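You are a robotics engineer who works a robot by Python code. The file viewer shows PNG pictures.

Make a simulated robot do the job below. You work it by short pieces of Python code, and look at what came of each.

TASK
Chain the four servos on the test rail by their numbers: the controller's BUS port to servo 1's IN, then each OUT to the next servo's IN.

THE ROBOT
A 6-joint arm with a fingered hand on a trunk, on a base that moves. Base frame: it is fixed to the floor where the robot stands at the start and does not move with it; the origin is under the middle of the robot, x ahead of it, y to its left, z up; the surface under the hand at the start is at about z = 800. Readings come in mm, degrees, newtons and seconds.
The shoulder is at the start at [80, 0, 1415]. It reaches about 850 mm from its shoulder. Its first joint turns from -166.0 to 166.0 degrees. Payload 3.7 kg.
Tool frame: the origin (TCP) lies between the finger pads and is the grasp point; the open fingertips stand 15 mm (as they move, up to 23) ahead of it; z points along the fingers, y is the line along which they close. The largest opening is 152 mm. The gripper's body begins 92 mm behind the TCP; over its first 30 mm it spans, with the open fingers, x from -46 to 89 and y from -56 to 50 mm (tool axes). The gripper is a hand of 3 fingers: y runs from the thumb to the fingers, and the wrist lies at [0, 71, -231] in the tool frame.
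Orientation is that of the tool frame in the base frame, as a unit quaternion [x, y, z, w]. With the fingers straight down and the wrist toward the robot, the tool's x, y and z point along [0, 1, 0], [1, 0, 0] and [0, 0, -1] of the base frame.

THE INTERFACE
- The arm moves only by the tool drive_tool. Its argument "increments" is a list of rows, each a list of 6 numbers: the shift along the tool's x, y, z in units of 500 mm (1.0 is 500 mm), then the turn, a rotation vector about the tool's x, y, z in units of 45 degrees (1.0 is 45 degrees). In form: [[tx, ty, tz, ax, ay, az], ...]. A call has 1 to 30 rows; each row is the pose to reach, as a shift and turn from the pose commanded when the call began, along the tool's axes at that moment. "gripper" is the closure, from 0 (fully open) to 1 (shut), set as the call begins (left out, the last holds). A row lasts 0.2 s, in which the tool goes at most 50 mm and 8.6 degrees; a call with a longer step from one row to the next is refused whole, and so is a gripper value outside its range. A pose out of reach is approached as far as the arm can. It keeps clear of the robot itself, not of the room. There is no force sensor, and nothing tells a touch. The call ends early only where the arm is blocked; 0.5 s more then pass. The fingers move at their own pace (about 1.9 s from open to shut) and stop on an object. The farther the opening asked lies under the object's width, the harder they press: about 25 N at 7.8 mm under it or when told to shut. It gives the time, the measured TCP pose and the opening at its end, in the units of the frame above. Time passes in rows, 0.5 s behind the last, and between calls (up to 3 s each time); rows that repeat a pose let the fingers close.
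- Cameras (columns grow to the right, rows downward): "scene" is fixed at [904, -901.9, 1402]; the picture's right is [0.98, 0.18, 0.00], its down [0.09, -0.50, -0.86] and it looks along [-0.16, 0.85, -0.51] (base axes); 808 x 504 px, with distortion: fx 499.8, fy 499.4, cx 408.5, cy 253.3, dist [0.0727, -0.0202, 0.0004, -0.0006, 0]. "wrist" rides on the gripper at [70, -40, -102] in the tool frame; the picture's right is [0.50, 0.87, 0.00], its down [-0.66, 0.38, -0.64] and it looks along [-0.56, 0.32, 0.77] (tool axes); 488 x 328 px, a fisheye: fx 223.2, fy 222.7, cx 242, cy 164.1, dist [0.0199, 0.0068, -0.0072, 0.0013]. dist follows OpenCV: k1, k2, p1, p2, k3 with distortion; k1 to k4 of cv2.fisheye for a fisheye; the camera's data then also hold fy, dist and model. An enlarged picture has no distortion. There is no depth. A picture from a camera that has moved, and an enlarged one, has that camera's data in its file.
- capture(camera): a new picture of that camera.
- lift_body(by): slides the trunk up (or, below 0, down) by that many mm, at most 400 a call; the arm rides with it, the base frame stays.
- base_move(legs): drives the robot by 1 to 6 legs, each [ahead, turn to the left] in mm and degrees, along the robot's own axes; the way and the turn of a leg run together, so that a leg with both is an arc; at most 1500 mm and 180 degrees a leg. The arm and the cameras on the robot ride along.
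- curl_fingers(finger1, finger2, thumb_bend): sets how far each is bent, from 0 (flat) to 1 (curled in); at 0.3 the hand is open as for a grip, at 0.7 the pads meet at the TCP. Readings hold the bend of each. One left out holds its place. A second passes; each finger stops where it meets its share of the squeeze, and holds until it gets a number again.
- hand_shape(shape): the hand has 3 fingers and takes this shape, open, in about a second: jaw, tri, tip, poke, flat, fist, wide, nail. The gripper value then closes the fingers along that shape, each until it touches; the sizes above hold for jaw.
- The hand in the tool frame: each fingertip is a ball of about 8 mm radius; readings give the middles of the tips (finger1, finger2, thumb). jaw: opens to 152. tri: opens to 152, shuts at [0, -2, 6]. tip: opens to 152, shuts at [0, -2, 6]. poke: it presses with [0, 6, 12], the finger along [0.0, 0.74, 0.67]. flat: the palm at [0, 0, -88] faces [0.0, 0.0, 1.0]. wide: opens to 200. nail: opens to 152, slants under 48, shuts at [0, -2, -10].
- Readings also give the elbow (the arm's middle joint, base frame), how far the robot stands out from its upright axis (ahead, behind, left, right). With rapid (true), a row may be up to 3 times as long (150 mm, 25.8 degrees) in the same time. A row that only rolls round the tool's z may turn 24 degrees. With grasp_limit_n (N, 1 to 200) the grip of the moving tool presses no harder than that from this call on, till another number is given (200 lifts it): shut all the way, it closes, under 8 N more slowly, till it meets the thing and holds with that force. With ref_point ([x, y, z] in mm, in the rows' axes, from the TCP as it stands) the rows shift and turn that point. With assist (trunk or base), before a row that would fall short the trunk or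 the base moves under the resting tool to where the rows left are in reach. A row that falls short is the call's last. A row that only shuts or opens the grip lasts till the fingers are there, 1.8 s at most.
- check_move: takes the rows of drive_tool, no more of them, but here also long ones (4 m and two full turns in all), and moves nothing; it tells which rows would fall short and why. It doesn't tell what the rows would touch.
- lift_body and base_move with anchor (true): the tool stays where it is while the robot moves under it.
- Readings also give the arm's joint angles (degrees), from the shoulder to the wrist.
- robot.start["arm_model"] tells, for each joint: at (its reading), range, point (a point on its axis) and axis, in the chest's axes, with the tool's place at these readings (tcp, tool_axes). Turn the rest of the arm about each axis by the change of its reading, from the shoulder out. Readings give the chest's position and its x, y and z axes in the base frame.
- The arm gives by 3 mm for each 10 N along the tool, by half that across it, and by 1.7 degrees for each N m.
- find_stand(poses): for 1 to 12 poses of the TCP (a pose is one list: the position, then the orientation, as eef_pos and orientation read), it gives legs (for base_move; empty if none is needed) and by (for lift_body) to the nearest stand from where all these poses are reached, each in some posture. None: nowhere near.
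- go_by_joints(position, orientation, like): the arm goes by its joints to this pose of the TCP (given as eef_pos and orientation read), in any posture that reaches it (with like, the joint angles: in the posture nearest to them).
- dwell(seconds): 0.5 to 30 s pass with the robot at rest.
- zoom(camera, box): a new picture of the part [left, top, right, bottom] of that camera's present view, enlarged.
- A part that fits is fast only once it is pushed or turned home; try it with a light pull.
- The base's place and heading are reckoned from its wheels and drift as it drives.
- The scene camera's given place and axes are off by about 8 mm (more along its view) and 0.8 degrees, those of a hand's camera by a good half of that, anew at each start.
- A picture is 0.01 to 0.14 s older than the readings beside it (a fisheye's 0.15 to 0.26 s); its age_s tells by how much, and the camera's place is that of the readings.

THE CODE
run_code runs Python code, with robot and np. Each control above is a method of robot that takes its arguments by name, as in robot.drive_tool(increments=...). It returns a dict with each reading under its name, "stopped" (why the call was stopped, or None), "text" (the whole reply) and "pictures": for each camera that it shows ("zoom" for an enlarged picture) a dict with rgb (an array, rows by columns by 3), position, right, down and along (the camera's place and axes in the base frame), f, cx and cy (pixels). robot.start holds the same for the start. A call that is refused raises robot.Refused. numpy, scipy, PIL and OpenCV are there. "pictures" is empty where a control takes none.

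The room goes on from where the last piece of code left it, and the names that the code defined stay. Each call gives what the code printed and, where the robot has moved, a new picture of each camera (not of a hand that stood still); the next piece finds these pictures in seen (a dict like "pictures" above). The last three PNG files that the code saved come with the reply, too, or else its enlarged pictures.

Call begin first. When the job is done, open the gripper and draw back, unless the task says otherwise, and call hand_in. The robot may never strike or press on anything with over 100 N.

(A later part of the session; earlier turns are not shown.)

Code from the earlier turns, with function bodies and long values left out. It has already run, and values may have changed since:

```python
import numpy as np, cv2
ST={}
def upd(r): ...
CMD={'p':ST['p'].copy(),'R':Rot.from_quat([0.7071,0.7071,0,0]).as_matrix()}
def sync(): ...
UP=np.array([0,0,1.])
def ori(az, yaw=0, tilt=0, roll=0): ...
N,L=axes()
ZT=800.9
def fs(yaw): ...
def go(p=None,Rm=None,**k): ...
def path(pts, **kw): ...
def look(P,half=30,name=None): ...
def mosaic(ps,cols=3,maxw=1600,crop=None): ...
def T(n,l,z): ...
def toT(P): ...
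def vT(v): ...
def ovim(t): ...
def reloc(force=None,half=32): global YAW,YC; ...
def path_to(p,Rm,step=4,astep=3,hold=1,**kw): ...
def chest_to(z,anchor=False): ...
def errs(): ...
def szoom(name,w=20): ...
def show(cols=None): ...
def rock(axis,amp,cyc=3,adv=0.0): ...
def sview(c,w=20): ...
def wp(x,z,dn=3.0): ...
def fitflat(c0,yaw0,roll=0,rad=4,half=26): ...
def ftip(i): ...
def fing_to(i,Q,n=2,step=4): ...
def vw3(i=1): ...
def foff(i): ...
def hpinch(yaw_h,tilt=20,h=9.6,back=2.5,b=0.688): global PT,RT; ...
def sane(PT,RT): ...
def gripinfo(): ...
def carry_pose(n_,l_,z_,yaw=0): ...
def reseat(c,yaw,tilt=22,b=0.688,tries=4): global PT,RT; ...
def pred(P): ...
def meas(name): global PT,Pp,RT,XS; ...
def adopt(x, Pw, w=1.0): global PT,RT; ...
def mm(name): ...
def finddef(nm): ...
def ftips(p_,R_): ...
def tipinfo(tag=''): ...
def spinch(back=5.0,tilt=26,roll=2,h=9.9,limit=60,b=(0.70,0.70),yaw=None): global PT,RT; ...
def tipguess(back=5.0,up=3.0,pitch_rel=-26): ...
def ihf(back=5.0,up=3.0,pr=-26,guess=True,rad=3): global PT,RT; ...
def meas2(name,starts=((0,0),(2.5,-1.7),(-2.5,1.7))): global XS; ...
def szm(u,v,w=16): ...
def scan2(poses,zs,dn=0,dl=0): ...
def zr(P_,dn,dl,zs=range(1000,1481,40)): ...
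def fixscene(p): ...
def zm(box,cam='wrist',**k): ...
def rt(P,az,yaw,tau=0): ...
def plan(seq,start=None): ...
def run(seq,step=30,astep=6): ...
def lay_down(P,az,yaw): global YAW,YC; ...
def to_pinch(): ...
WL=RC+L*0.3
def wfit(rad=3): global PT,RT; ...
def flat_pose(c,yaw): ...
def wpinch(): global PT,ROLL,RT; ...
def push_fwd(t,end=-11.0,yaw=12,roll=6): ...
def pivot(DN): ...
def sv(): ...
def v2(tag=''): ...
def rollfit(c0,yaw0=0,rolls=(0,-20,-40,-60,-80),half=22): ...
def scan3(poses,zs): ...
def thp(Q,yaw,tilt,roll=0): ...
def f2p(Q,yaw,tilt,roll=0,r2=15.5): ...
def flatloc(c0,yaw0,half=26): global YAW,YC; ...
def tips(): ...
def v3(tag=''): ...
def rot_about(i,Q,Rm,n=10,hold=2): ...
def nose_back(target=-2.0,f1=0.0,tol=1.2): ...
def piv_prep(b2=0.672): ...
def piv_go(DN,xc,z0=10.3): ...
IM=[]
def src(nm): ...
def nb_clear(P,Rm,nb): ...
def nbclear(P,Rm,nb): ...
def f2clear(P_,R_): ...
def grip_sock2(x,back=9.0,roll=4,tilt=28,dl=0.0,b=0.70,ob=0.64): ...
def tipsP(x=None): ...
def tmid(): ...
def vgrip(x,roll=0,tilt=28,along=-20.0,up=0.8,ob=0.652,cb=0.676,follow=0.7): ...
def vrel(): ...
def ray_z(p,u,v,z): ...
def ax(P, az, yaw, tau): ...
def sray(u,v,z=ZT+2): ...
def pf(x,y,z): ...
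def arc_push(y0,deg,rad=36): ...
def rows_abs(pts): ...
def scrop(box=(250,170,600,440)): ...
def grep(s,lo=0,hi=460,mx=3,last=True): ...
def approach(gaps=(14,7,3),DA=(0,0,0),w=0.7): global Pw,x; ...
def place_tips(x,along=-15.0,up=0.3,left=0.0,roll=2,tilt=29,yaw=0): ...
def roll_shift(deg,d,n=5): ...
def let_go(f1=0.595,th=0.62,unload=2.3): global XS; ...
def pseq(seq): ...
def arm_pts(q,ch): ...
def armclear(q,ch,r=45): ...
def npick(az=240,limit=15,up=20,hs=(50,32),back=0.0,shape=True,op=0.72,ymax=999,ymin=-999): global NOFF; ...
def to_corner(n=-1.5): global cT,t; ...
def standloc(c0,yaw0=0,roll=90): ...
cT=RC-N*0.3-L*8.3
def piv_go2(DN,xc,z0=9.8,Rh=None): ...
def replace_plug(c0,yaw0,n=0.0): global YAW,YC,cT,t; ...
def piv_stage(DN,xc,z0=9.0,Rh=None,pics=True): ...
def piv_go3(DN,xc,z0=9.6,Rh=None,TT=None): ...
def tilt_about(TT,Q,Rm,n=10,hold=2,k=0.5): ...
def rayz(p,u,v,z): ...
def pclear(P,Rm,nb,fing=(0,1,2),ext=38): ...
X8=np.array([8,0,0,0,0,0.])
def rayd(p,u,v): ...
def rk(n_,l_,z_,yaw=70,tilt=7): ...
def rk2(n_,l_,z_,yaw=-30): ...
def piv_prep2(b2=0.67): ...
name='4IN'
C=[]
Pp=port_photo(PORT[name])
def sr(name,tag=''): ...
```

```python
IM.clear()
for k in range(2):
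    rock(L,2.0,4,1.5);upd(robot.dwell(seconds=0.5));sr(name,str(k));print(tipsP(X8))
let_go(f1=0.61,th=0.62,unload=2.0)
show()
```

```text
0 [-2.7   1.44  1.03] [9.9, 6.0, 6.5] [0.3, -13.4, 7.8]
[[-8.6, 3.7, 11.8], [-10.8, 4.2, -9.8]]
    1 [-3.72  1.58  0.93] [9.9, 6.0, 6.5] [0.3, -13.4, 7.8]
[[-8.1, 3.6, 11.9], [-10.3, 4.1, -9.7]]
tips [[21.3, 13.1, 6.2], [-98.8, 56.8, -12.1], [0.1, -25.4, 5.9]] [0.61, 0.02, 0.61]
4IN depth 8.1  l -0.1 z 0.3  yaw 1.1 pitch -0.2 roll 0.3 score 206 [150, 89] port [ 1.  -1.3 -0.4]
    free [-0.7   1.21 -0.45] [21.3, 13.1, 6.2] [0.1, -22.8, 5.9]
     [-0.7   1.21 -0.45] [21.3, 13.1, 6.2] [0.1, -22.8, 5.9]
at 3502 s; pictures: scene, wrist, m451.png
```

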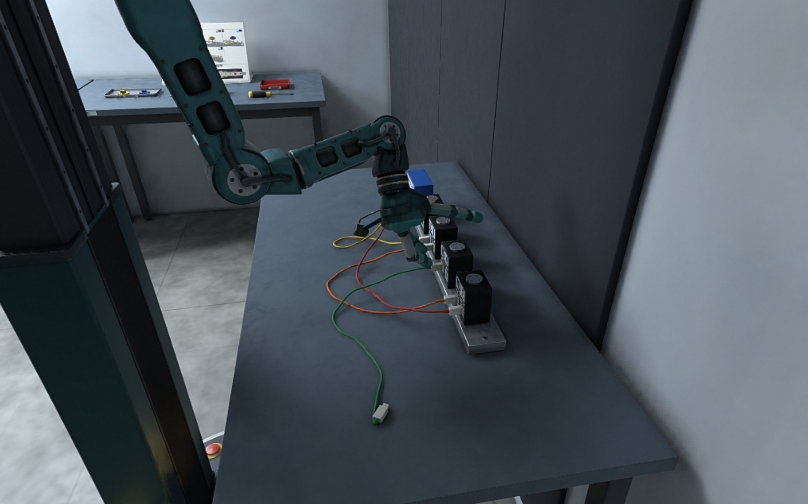

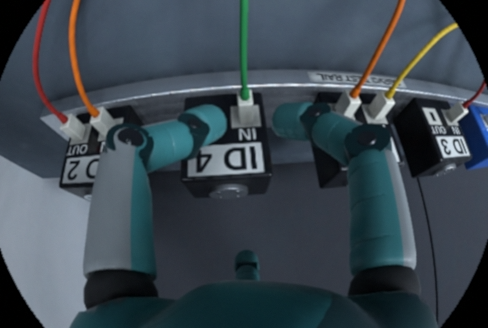

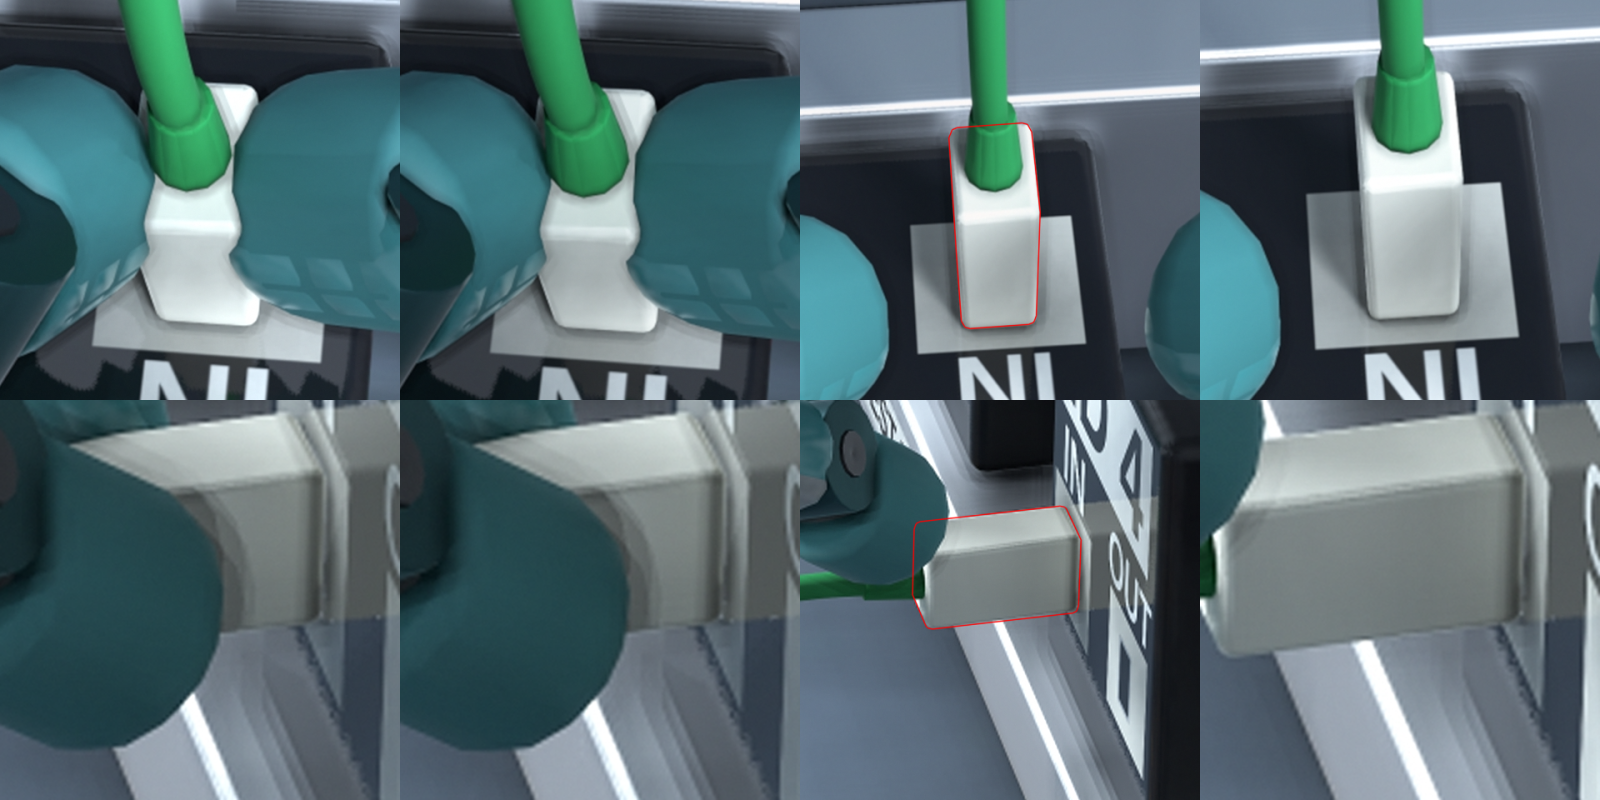

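```python
p=szm(381,412,20);GF=rayz(p,404,250,ZT+6);GF[2]=ZT+5;print(toT(GF))
go(CMD['p']-N*25+UP*20,step=8,quiet=True)
chest_to(1470,anchor=True);sync()
seq=[(T(640,-480,915),ori(150,0,24)),(T(600,-620,890),ori(150,10,10)),(GF+UP*48,ori(150,15,0))]
ok,_=plan(seq);print(ok);assert ok
run(seq)
upd(robot.curl_fingers(finger1=0.0,finger2=0.55,thumb_bend=0.0));upd(robot.dwell(seconds=1.5))
YC=GF.copy();YAW=55;t=reloc(force=0,half=40)
mosaic([p,ovim(t),look(YC,110)],3,1800)
```

```text
[ 558.37 -647.79  805.9 ]
tcp(T) [ 670.31 -340.56  907.7 ] err [-1.98  1.35  1.15] 0.39 deg q [ -19.9    1.6    0.    96.1  -30.7 -102.4  -36.7] open 27.4
chest [ 360.8 -285.8 1470.4]
[ 640 -480  915] err 0.0 [  4  -4   0 104 -34 -95 -61] clear 59
[ 600 -620  890] err 0.0 [ 30   4   0  91 -33 -82 -96] clear 44
[ 558 -648  854] err 0.0 [  34    6    0   81  -39  -76 -102] clear 81
True
plug [ 551.59 -658.83  806.67] [54.62  0.76 -0.41] 0.036 1.0
at 3511 s; pictures: scene, wrist, m452.png
```

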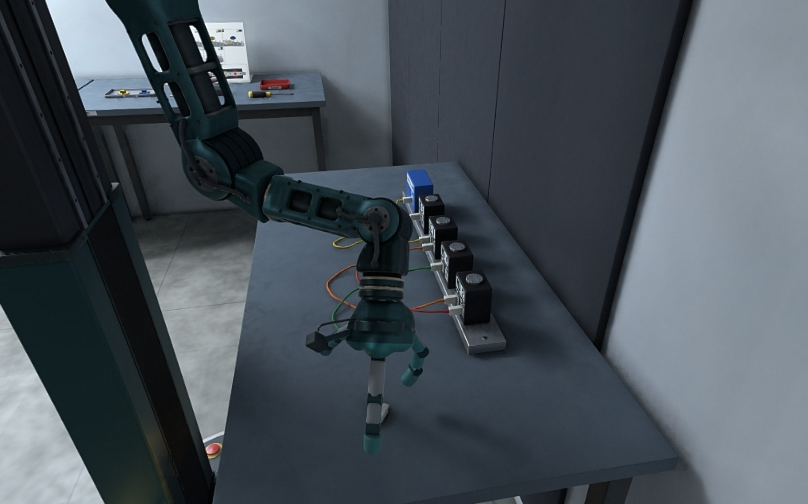

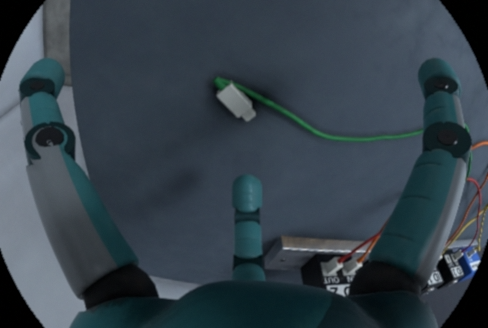

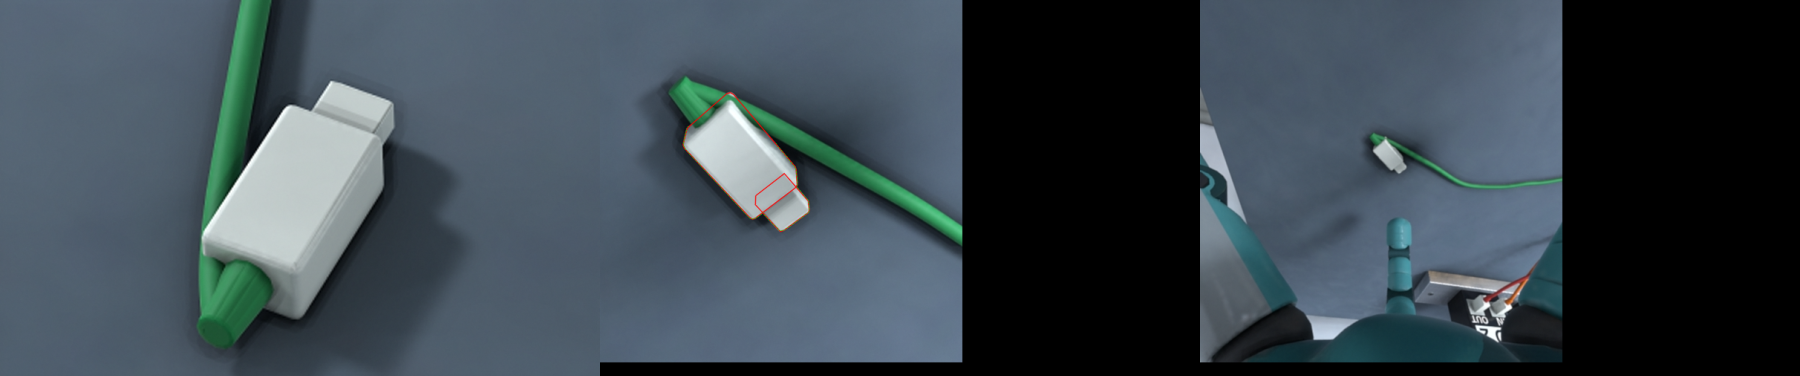

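```python
TT=np.array(ST['r']['fingertips'][1]);Rh=ori(150,15,0);f_,s_v=fs(YAW);c0=YC.copy();c0[2]=ZT
def tp_(a,l_,z_): return c0+f_*a+s_v*l_+UP*z_-Rh@TT
go(tp_(36,12.5,28),Rh,step=8,hold=2,quiet=True);e=ST['p']-CMD['p']
go(tp_(36,12.5,10)-e*0.7,Rh,step=4,hold=2,quiet=True);e2=ST['p']-CMD['p'];print(vT(ftip(1)-c0),errs()[0]);off=-(e*0.3+e2*0.4)
pts=[(30,12.5),(25,12),(21,11),(18,9.5)]+[(-21+39*np.cos(np.radians(a)),39*np.sin(np.radians(a))) for a in np.arange(8,-41,-6)]
path([(tp_(a,l_,9.8)+off,Rh) for a,l_ in pts+[pts[-1]]*2]);upd(robot.dwell(seconds=0.5))
YC=c0+f_*(-8)+s_v*(-12)+UP*5;YAW=YAW-50
mosaic([look(YC,50),szm(381,414,24)],2,1400)
```

```text
[12.14 36.11  9.11] [ 1.34 -1.02 -2.16]
at 3519 s; pictures: scene, wrist, m453.png
```

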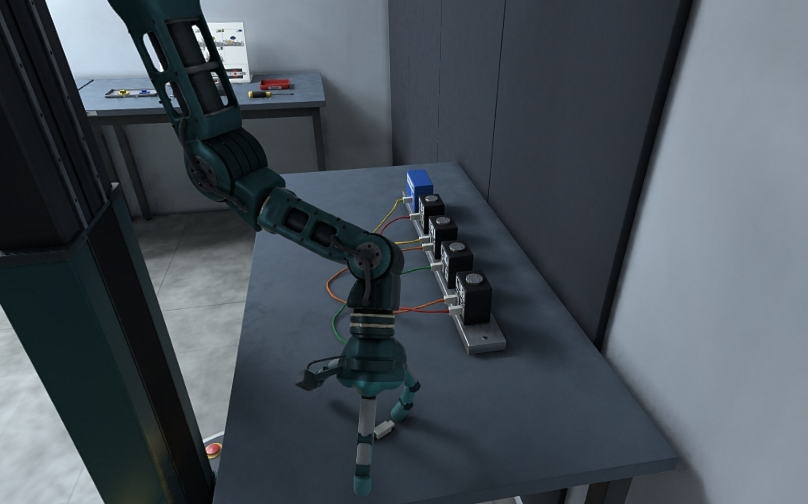

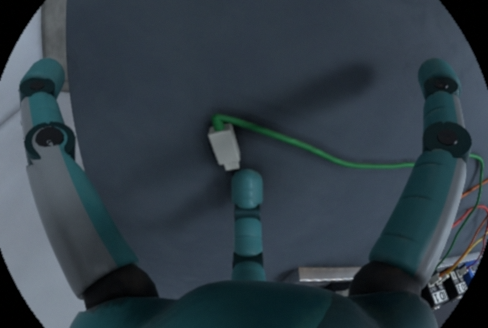

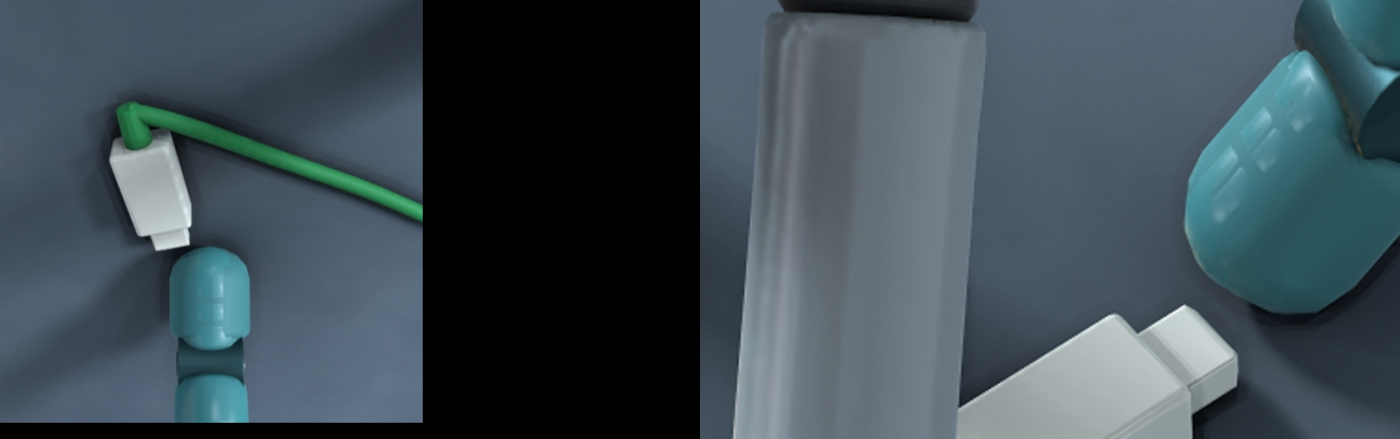

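```python
def swing(deg=45,a0=9.0):
    global YC,YAW
    f_,s_v=fs(YAW);c0=YC.copy();c0[2]=ZT
    tp_=lambda a,l_,z_: c0+f_*a+s_v*l_+UP*z_-Rh@TT
    go(CMD['p']+UP*14,step=6,hold=0,quiet=True)
    go(tp_(a0+2,19,24),Rh,step=8,hold=2,quiet=True);e=ST['p']-CMD['p']
    go(tp_(a0+2,19,10.2)-e*0.7,Rh,step=4,hold=2,quiet=True);e2=ST['p']-CMD['p'];off=-(e*0.3+e2*0.4)
    # the plug turns about a point near its boot; keep the tip on its side at a0
    pts=[]
    for a in np.arange(0,deg+1,5):
        cs,sn=np.cos(np.radians(-a)),np.sin(np.radians(-a));u,v=a0+19,15.0
        pts.append((-19+u*cs-v*sn,u*sn+v*cs))
    path([(tp_(a,l_,10.0)+off,Rh) for a,l_ in pts+[pts[-1]]*2]);upd(robot.dwell(seconds=0.5))
    YC=c0+f_*(-19+19*np.cos(np.radians(deg)))-s_v*19*np.sin(np.radians(deg))+UP*5;YAW=YAW-deg
YAW=25;YC=YC-L*3;t=reloc(force=0,half=40)
swing(45)
t2=reloc(force=0,half=45)
mosaic([ovim(t),ovim(t2),look(YC,110)],3,1500)
```

```text
plug [ 550.08 -688.62  807.2 ] [27.7   0.73 -0.44] 0.035 0.98
plug [ 561.27 -709.18  806.64] [11.93  3.2   0.03] 0.03 0.99
at 3525 s; pictures: scene, wrist, m454.png
```

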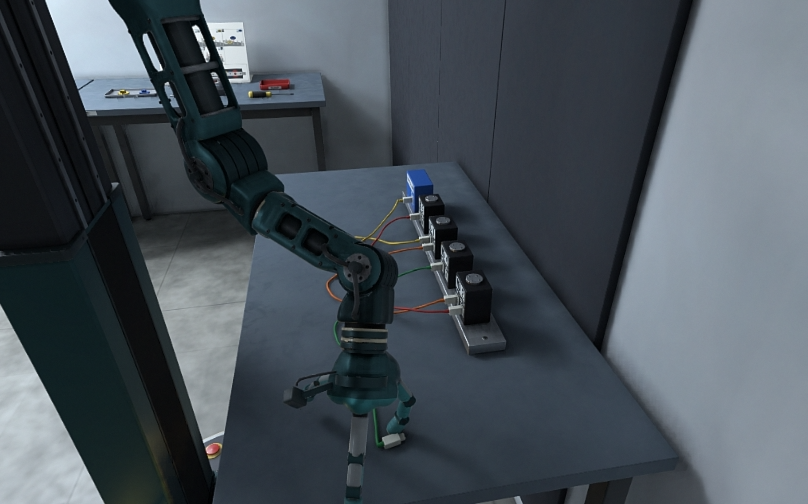

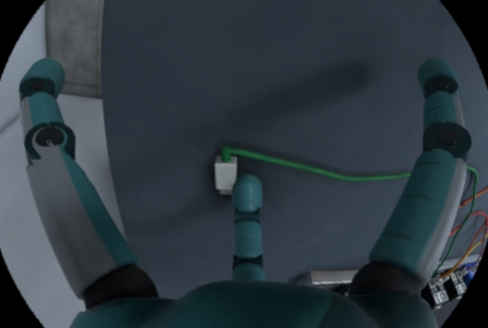

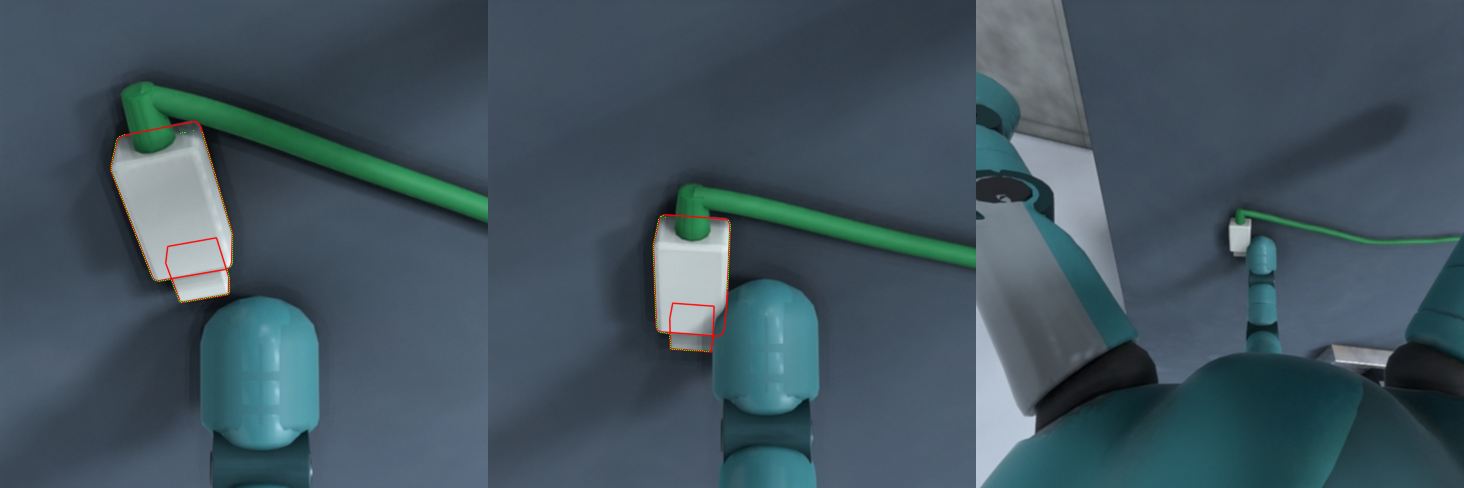

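```python
go(CMD['p']+L*4+UP*22,step=6,hold=0,quiet=True)
go(YC+UP*48,ori(120,YAW,0),step=10,hold=1,quiet=True)
t=npick(120,limit=10,hs=(40,32),shape=True,op=0.77,up=12)
mosaic([ovim(t),look(ST['p'],34),scrop((280,230,560,470))],3,1700)
```

```text
plug [ 558.24 -702.94  807.69] [39.24  1.91 -0.62] 0.03 0.97
plug [ 558.28 -703.31  807.47] [39.14 -0.07 -1.16] 0.022 0.96
[ 2.38 -0.27 -1.1 ]
[[21.2, 12.8, -10.9], [-3.2, 1.9, -11.3], [-0.4, -10.7, -12.1]] 12.1
at 3540 s; pictures: scene, wrist, m455.png
```

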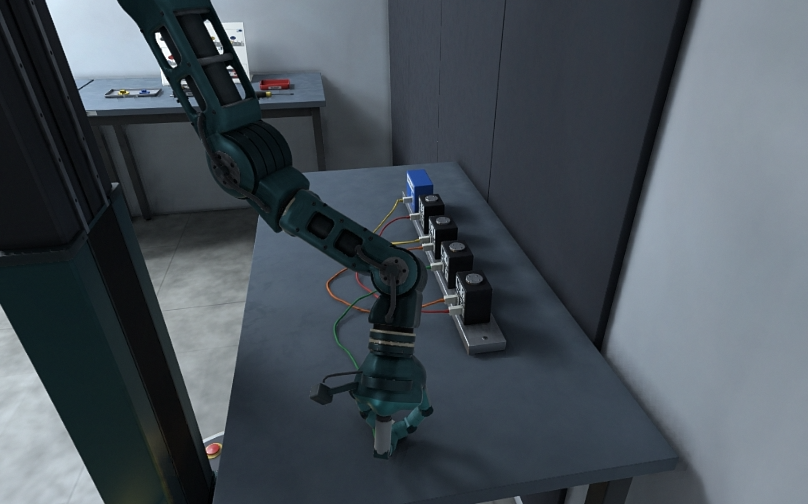

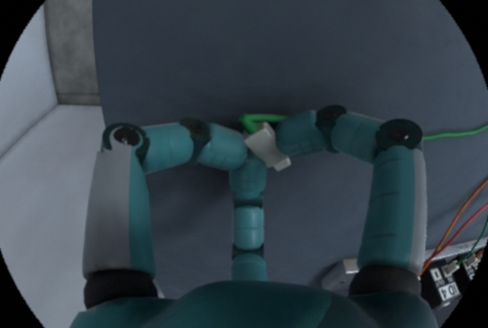

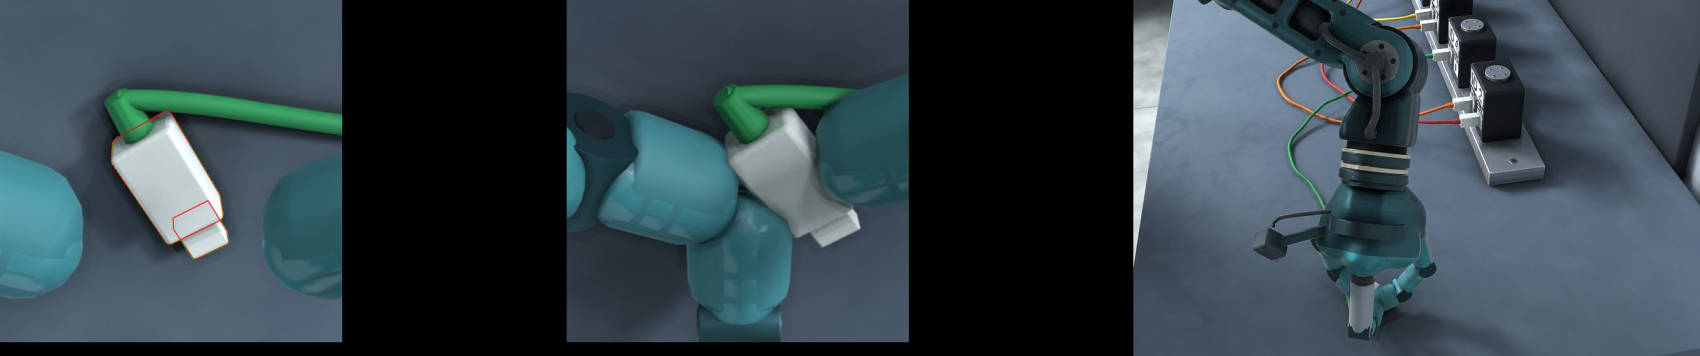

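```python
P_=T(562,-715,814)
seq=[rt(P_,120,0),rt(P_-L*8,120,-45,4),rt(P_-L*15,120,-90,8),rt(P_-L*15,120,-115,8)]
ok,_=plan(seq);print(ok);assert ok
C=[]
for s_ in seq:
    run([s_],astep=5);C.append(look(ST['p'],45))
print(ST['r']['fingertips'])
mosaic(C,4,1800)
```

```text
[ 562 -715  814] err 0.0 [ 41  31   0  31 -38 -80 -58] clear 171
[ 562 -723  814] err 9.1 [ 47  41   0  14 -19 -84 -24] clear 153
[ 562 -730  814] err 10.4 [ 54  41   0  14   5 -85   4] clear 158
[ 562 -730  814] err 6.7 [ 58  41   0  14  19 -83  19] clear 160
False
Traceback (most recent call last):
  File "code619", line 3, in <module>
    ok,_=plan(seq);print(ok);assert ok
                                    ^^
AssertionError
at 3540 s; pictures: none, as the robot has not moved
```

```python
go(CMD['p']+UP*6,hold=0,quiet=True)
chest_to(1392,anchor=True);sync()
P_=T(562,-712,816)
seq=[rt(P_,120,0),rt(P_-L*8,120,-45,4),rt(P_-L*15,120,-90,8),rt(P_-L*15,120,-115,8)]
ok,_=plan(seq);print(ok);assert ok
C=[]
for s_ in seq:
    run([s_],astep=5);C.append(look(ST['p'],45))
print(ST['r']['fingertips'])
mosaic(C,4,1800)
```

```text
tcp(T) [ 561.96 -706.73  815.9 ] err [ 1.45  0.09 -2.  ] 0.26 deg q [  40.7   12.7    0.    79.9  -37.8  -79.7 -107.1] open 12.1
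chest [ 361.6 -285.5 1395.3]
[ 562 -712  816] err 0.0 [  41   22    0   65  -38 -100  -74] clear 170
[ 562 -720  816] err 0.0 [  46   29    0   54  -21 -114  -34] clear 152
[ 562 -727  816] err 4.3 [  54   30    0   53    6 -115    7] clear 156
[ 562 -727  816] err 0.1 [  58   27    0   58   21 -113   29] clear 160
False
Traceback (most recent call last):
  File "code620", line 5, in <module>
    ok,_=plan(seq);print(ok);assert ok
                                    ^^
AssertionError
at 3545 s; pictures: scene, wrist
```

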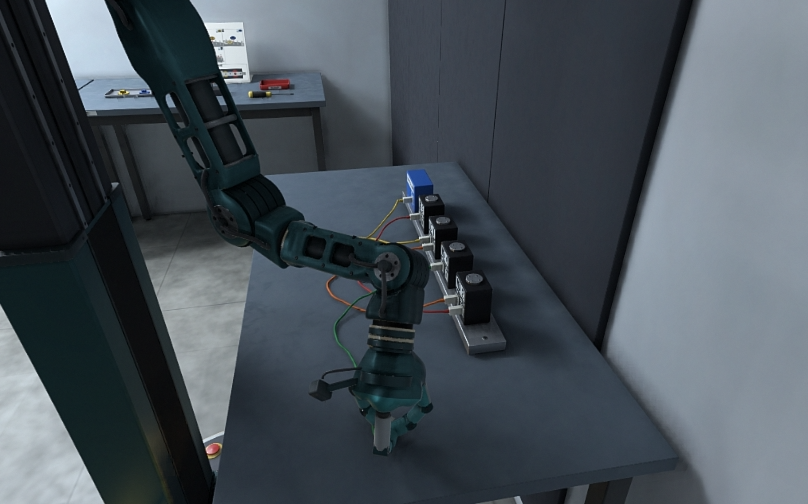

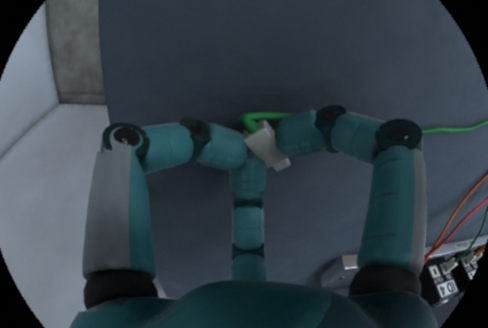

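```python
P_=T(562,-712,818)
seq=[rt(P_,120,0,2),rt(P_-L*8,120,-45,9),rt(P_-L*15,120,-90,14),rt(P_-L*15,120,-115,13)]
ok,_=plan(seq);print(ok);assert ok
C=[]
for s_ in seq:
    run([s_],astep=5);C.append(look(ST['p'],45))
print(ST['r']['fingertips'])
mosaic(C,4,1800)
```

```text
[ 562 -712  818] err 0.0 [  41   21    0   68  -38 -100  -73] clear 170
[ 562 -720  818] err 0.0 [  47   24    0   64  -21 -113  -34] clear 152
[ 562 -727  818] err 3.5 [  54   24    0   65    6 -115    6] clear 156
[ 562 -727  818] err 0.0 [  58   23    0   66   21 -112   28] clear 160
False
Traceback (most recent call last):
  File "code621", line 3, in <module>
    ok,_=plan(seq);print(ok);assert ok
                                    ^^
AssertionError
at 3545 s; pictures: none, as the robot has not moved
```

```python
P_=T(562,-712,821)
seq=[rt(P_,120,0,4),rt(P_-L*8,120,-45,14),rt(P_-L*15,120,-90,21),rt(P_-L*15,120,-115,18)]
ok,_=plan(seq);print(ok)
if not ok:
    chest_to(1425,anchor=True);sync();ok,_=plan(seq);print(ok)
assert ok
C=[]
for s_ in seq:
    run([s_],astep=5);C.append(look(ST['p'],45))
print(ST['r']['fingertips'])
mosaic(C,4,1800)
```

```text
[ 562 -712  821] err 0.0 [  41   19    0   72  -38 -100  -73] clear 171
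[ 562 -720  821] err 0.0 [  47   20    0   72  -20 -112  -33] clear 153
[ 562 -727  821] err 0.0 [  55   18    0   75    7 -112    5] clear 157
[ 562 -727  821] err 0.0 [  59   19    0   73   22 -111   27] clear 161
True
[[21.8, 11.9, -10.9], [-4.1, 2.4, -11.9], [-0.4, -10.7, -12.1]]
at 3558 s; pictures: scene, wrist, m456.png
```

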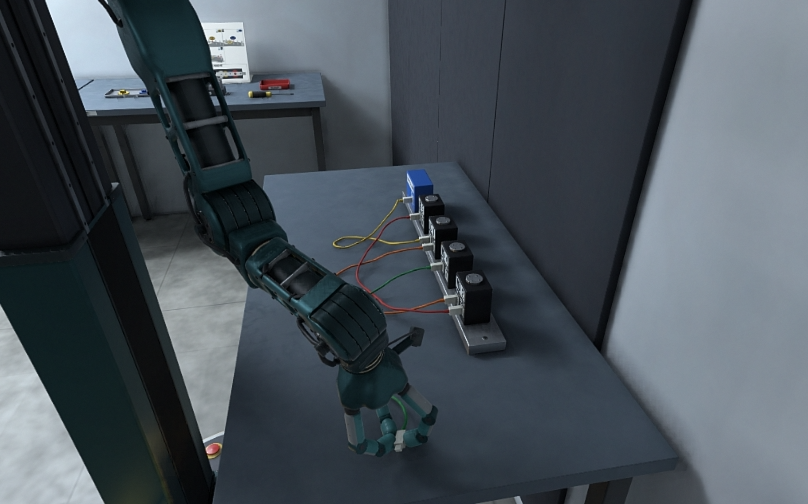

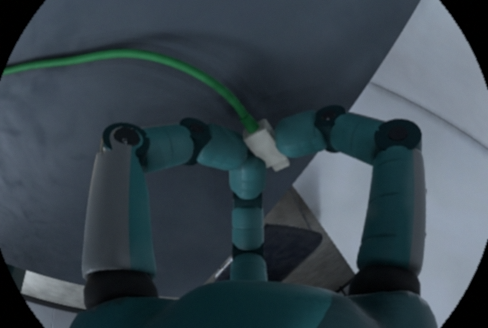

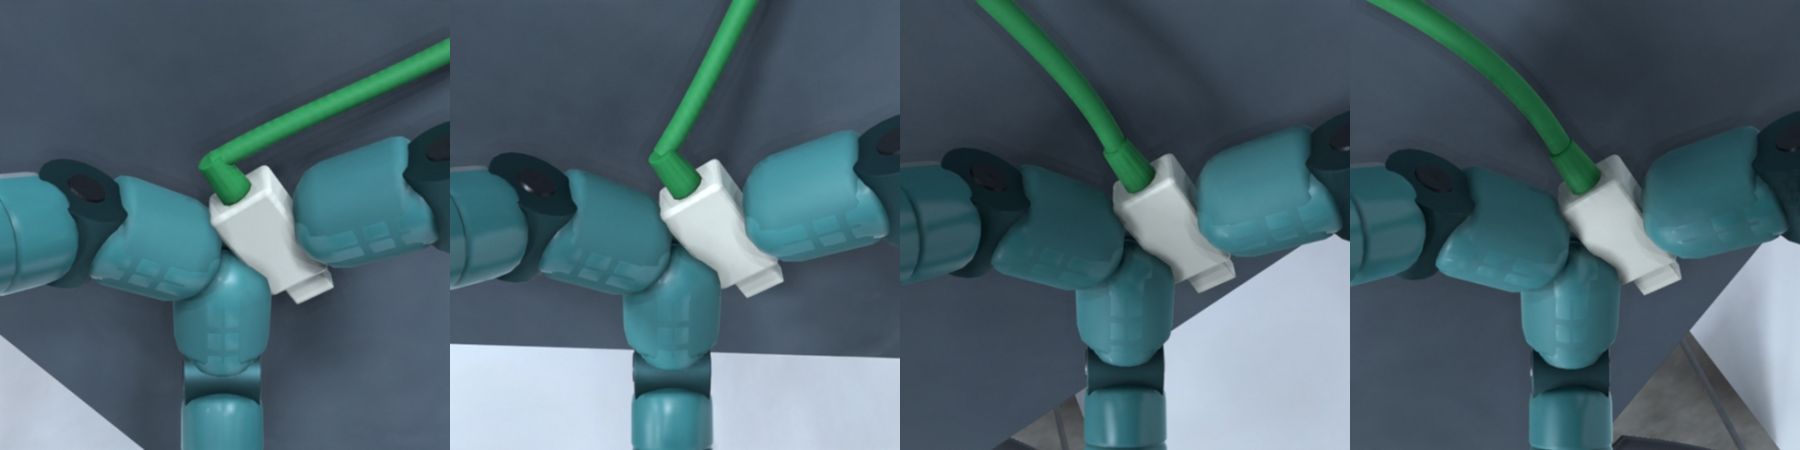

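```python
seq=[rt(T(590,-725,820),120,-80,18),rt(T(630,-700,819),120,-50,12),rt(T(660,-660,817),120,-25,6),rt(T(668,-615,815),120,-6,2)]
ok,_=plan(seq);print(ok);assert ok
C=[]
for s_ in seq:
    run([s_],astep=4,step=8);C.append(look(ST['p'],60))
print(ST['r']['fingertips'])
mosaic(C,4,1800)
```

```text
[ 590 -725  820] err 0.0 [  50   23    0   66    2 -112   -1] clear 148
[ 630 -700  819] err 0.0 [  40   30    0   54  -13 -110  -20] clear 100
[ 660 -660  817] err 0.0 [  31   34    0   46  -23 -107  -36] clear 52
[ 668 -615  815] err 0.0 [  24   31    0   50  -30 -107  -49] clear 37
True
[[20.6, 12.0, -10.6], [-2.2, 1.8, -10.5], [-0.4, -10.7, -12.1]]
at 3570 s; pictures: scene, wrist, m457.png
```

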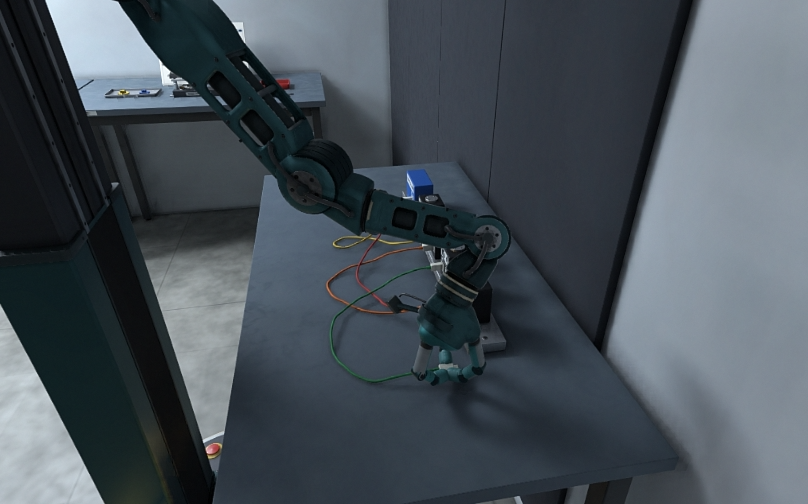

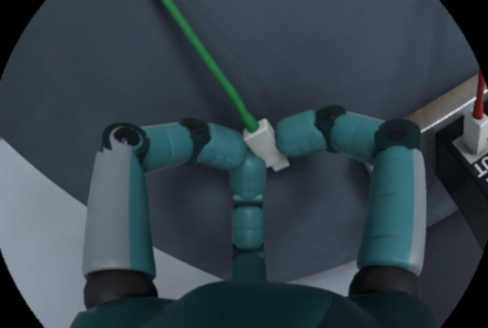

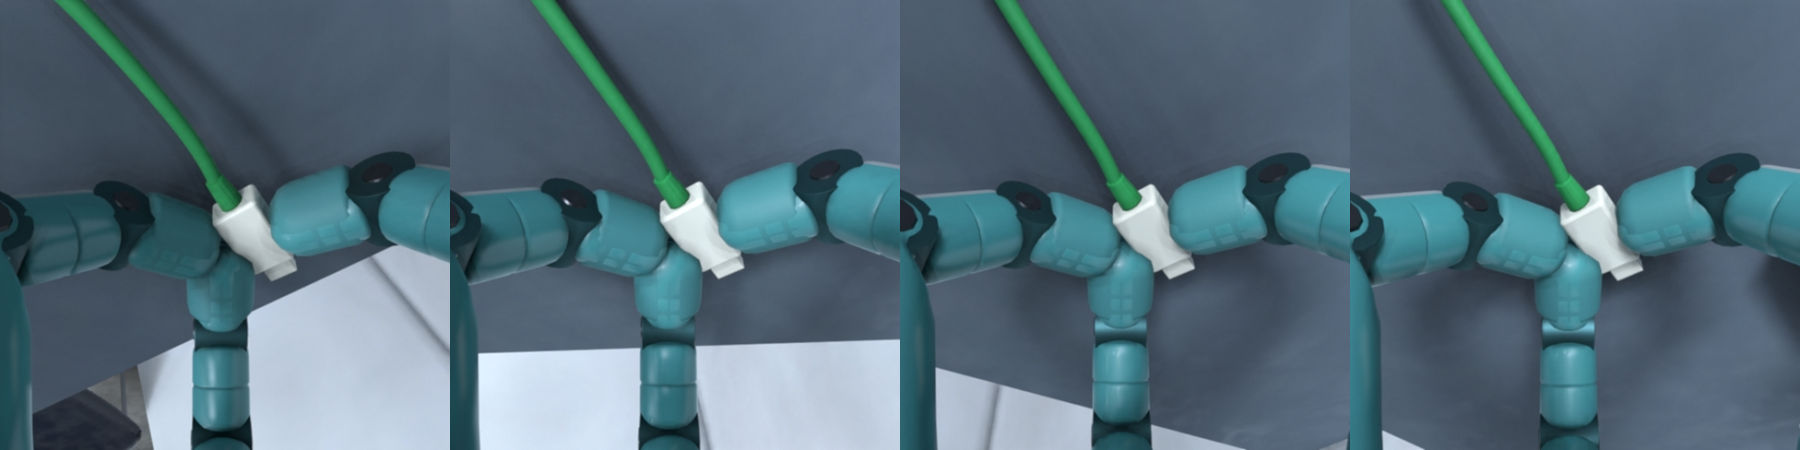

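```python
go(*rt(T(660,-610,812),120,-4,0),step=6,quiet=True)
t=lay_down(T(660,-610,812),120,-4)
C=[ovim(t)]
to_pinch()
t=flatloc(YC,YAW);C.append(ovim(t))
mosaic(C,2,1000)
```

```text
plug [ 659.52 -621.29  807.5 ] [-8.85  1.83  0.99] 0.046 1.0
tips [[23.6, 14.8, 5.8], [-98.0, 57.9, -11.6], [0.1, -26.7, 5.6]] [0.6, 0.04, 0.6]
plug-RC [-60.43 -63.91   5.18] on table [-60.62 -63.89   5.5 ] [-9.15 -0.42 -1.01] score 207
at 3583 s; pictures: scene, wrist, m458.png
```

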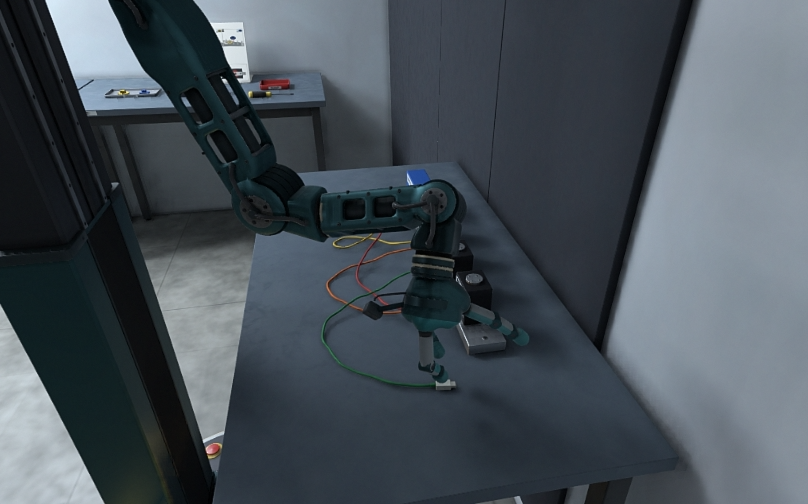

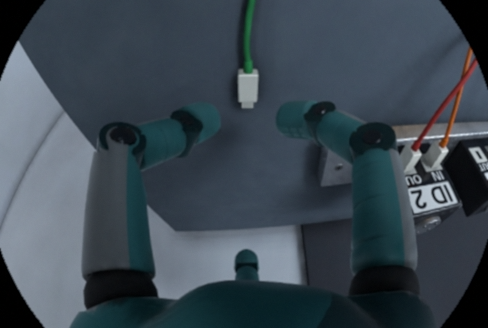

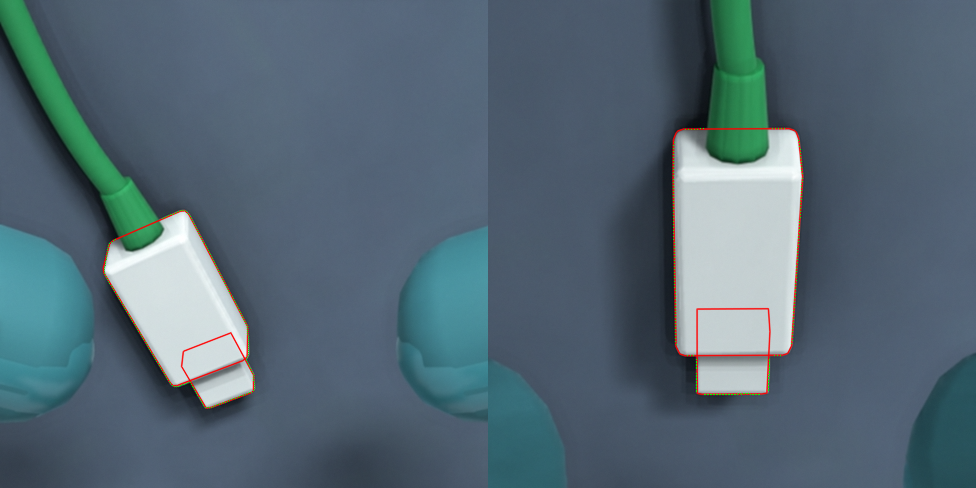

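```python
to_corner(n=-1.3)
print(pclear(ST['p'],ST['R'],'2OUT',fing=(0,2)))
```

```text
plug-RC [-60.52 -63.91   5.33] on table [-60.63 -63.9    5.5 ] [-9.17 -0.49 -0.95] score 203
tips [[13.7, 8.3, 4.1], [-98.0, 57.9, -11.6], [-0.1, -16.6, 8.3]] [0.67, 0.04, 0.67]
 [17.7 10.4  5.9] [ -0.1 -16.6   8.3] [0.63, 0.04, 0.67] d 32.4 roll 3.9 yaw -5.2 z [np.float64(11.0), np.float64(8.8)] [ 0.31 -1.03 -0.99]
plug-RC [-59.87 -63.82   5.96] [-10.17  -1.14  -0.95] score 189
plug-RC [-26.11 -13.42   6.48] [-0.28 -5.29 -1.66] score 129
(array([-1.04, -0.4 ,  0.31]), array([-0.18,  0.09,  0.07]))
tips [[30.1, 18.1, 6.3], [-98.0, 57.9, -11.6], [0.0, -24.1, 5.3]] [0.55, 0.04, 0.62]
plug-RC [-4.56 -8.82  2.44] on table [-6.92 -8.91  5.5 ] [-2.57 -3.61  2.55] score 150
12.8
at 3598 s; pictures: scene, wrist, m459.png
```

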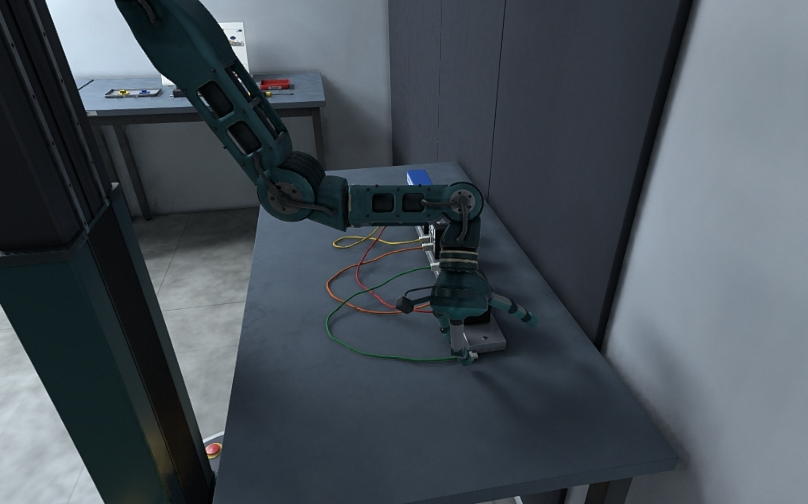

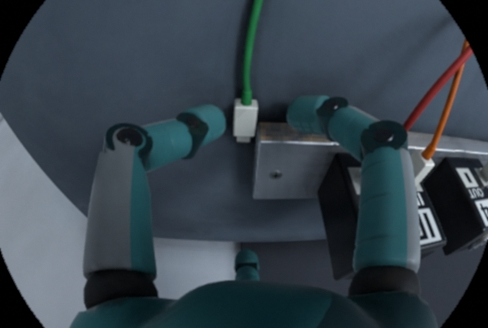

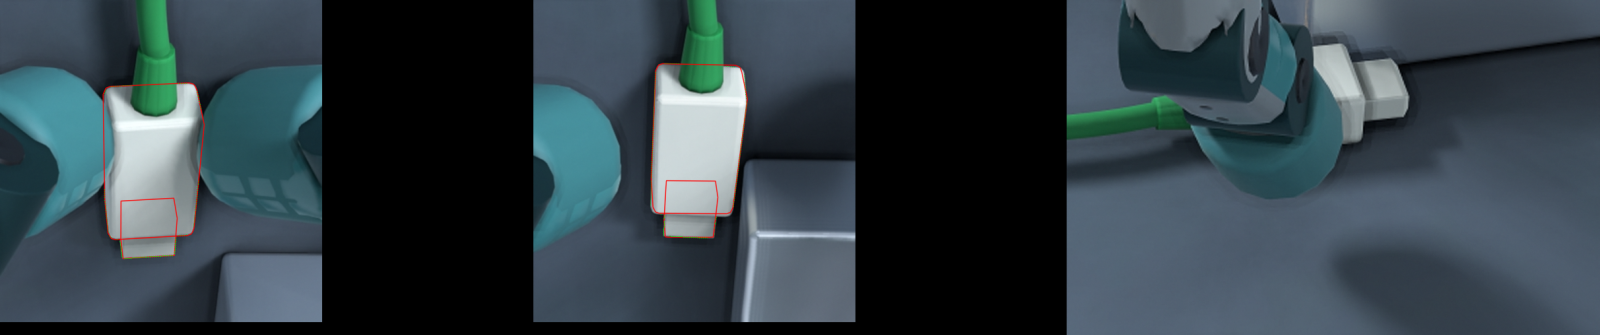

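```python
t=flatloc(YC,YAW)
replace_plug(YC.copy(),YAW,n=0.5)
t=flatloc(YC,YAW)
mosaic([ovim(t),sview(cT,20)],2,1300)
```

```text
plug-RC [-6.71 -8.95  5.7 ] on table [-6.56 -8.94  5.5 ] [-2.22 -0.11 -0.75] score 191
tips [[22.7, 13.9, 6.9], [-98.0, 57.9, -11.6], [0.9, -27.8, 6.0]] [0.6, 0.04, 0.6]
plug-RC [-6.35 -8.88  5.4 ] on table [-6.41 -8.88  5.5 ] [-2.52 -0.1  -0.77] score 201
tips [[12.9, 8.6, 5.6], [-98.0, 57.9, -11.6], [0.3, -16.5, 5.6]] [0.66, 0.04, 0.66]
 [13.6  7.7  5.8] [  0.3 -16.5   5.6] [0.66, 0.04, 0.66] d 27.6 roll -0.3 yaw -3.5 z [np.float64(12.0), np.float64(12.2)] [-0.57 -0.02 -0.39]
plug-RC [-5.92 -9.02  7.53] [-4.04  3.58 -0.19] score 133
(array([-1.85, -0.5 ,  0.01]), array([0.03, 0.15, 0.15]))
tips [[29.8, 17.1, 5.8], [-98.0, 57.9, -11.6], [0.1, -24.0, 6.2]] [0.57, 0.04, 0.62]
plug-RC [-0.14 -8.44  5.24] on table [-0.35 -8.45  5.5 ] [-1.55  0.06 -0.79] score 204
plug-RC [-0.28 -8.44  5.44] on table [-0.33 -8.44  5.5 ] [-1.53 -0.03 -0.97] score 200
at 3609 s; pictures: scene, wrist, m460.png
```

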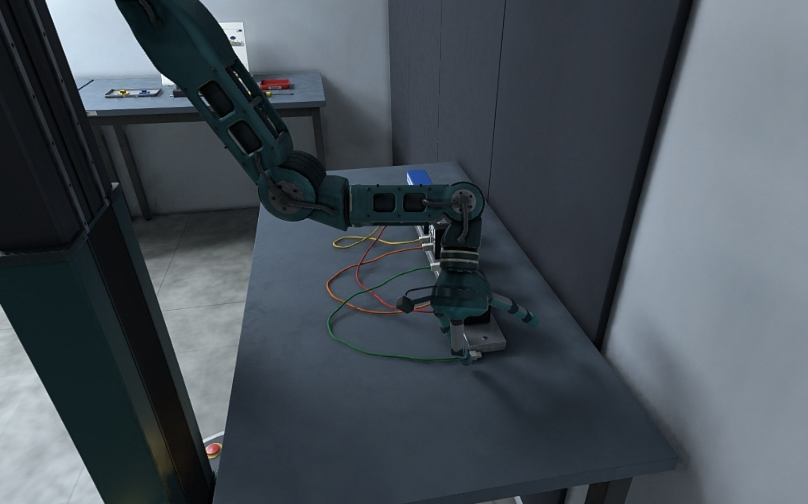

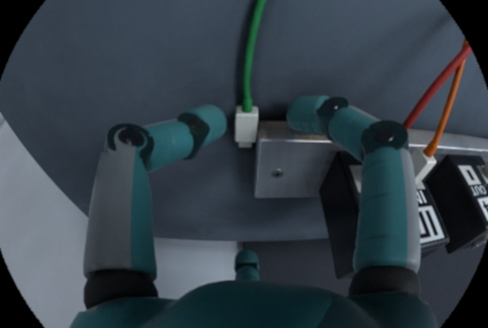

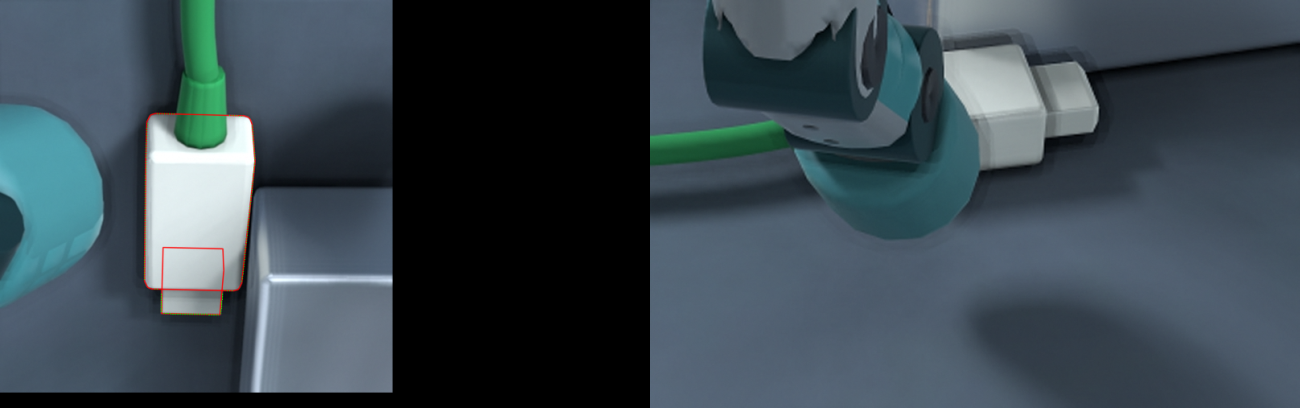

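```python
nc,xc=(YC-WL)@N,-(YC-WL)@L;print(nc,xc)
piv_prep2(0.67);TT2=np.array(ST['r']['fingertips'][1]);print(ST['r']['fingertips'])
A=[];B=[]
ok=piv_go3(nc+3.8,xc);print(ok)
v3('top')
t=standloc(wp(6,7,nc),0)
mosaic(A+B+[ovim(t)[4:484,4:484]],3,1500)
```

```text
-0.3284539179217491 8.743187168112938
[[32.1, 17.6, 6.3], [-11.5, 6.6, 6.2], [0.1, -35.3, 5.6]]
tips (n,x,z) [[-22.2, -10.8, 11.5], [2.9, 26.4, 10.0], [-33.6, 50.0, 11.9]] [-0.61 -0.27 -0.09] [0.55, 0.67, 0.56]
True
top tips (n,x,z) [[-21.8, -27.0, 24.5], [4.1, 10.1, 23.5], [-33.1, 33.8, 24.9]] [-0.5  -0.32  0.14] [0.55, 0.67, 0.56]
plug (n,x,z) [0.5 6.1 7.5] [-1.06 94.49 -0.44] score 125
at 3622 s; pictures: scene, wrist, m461.png
```

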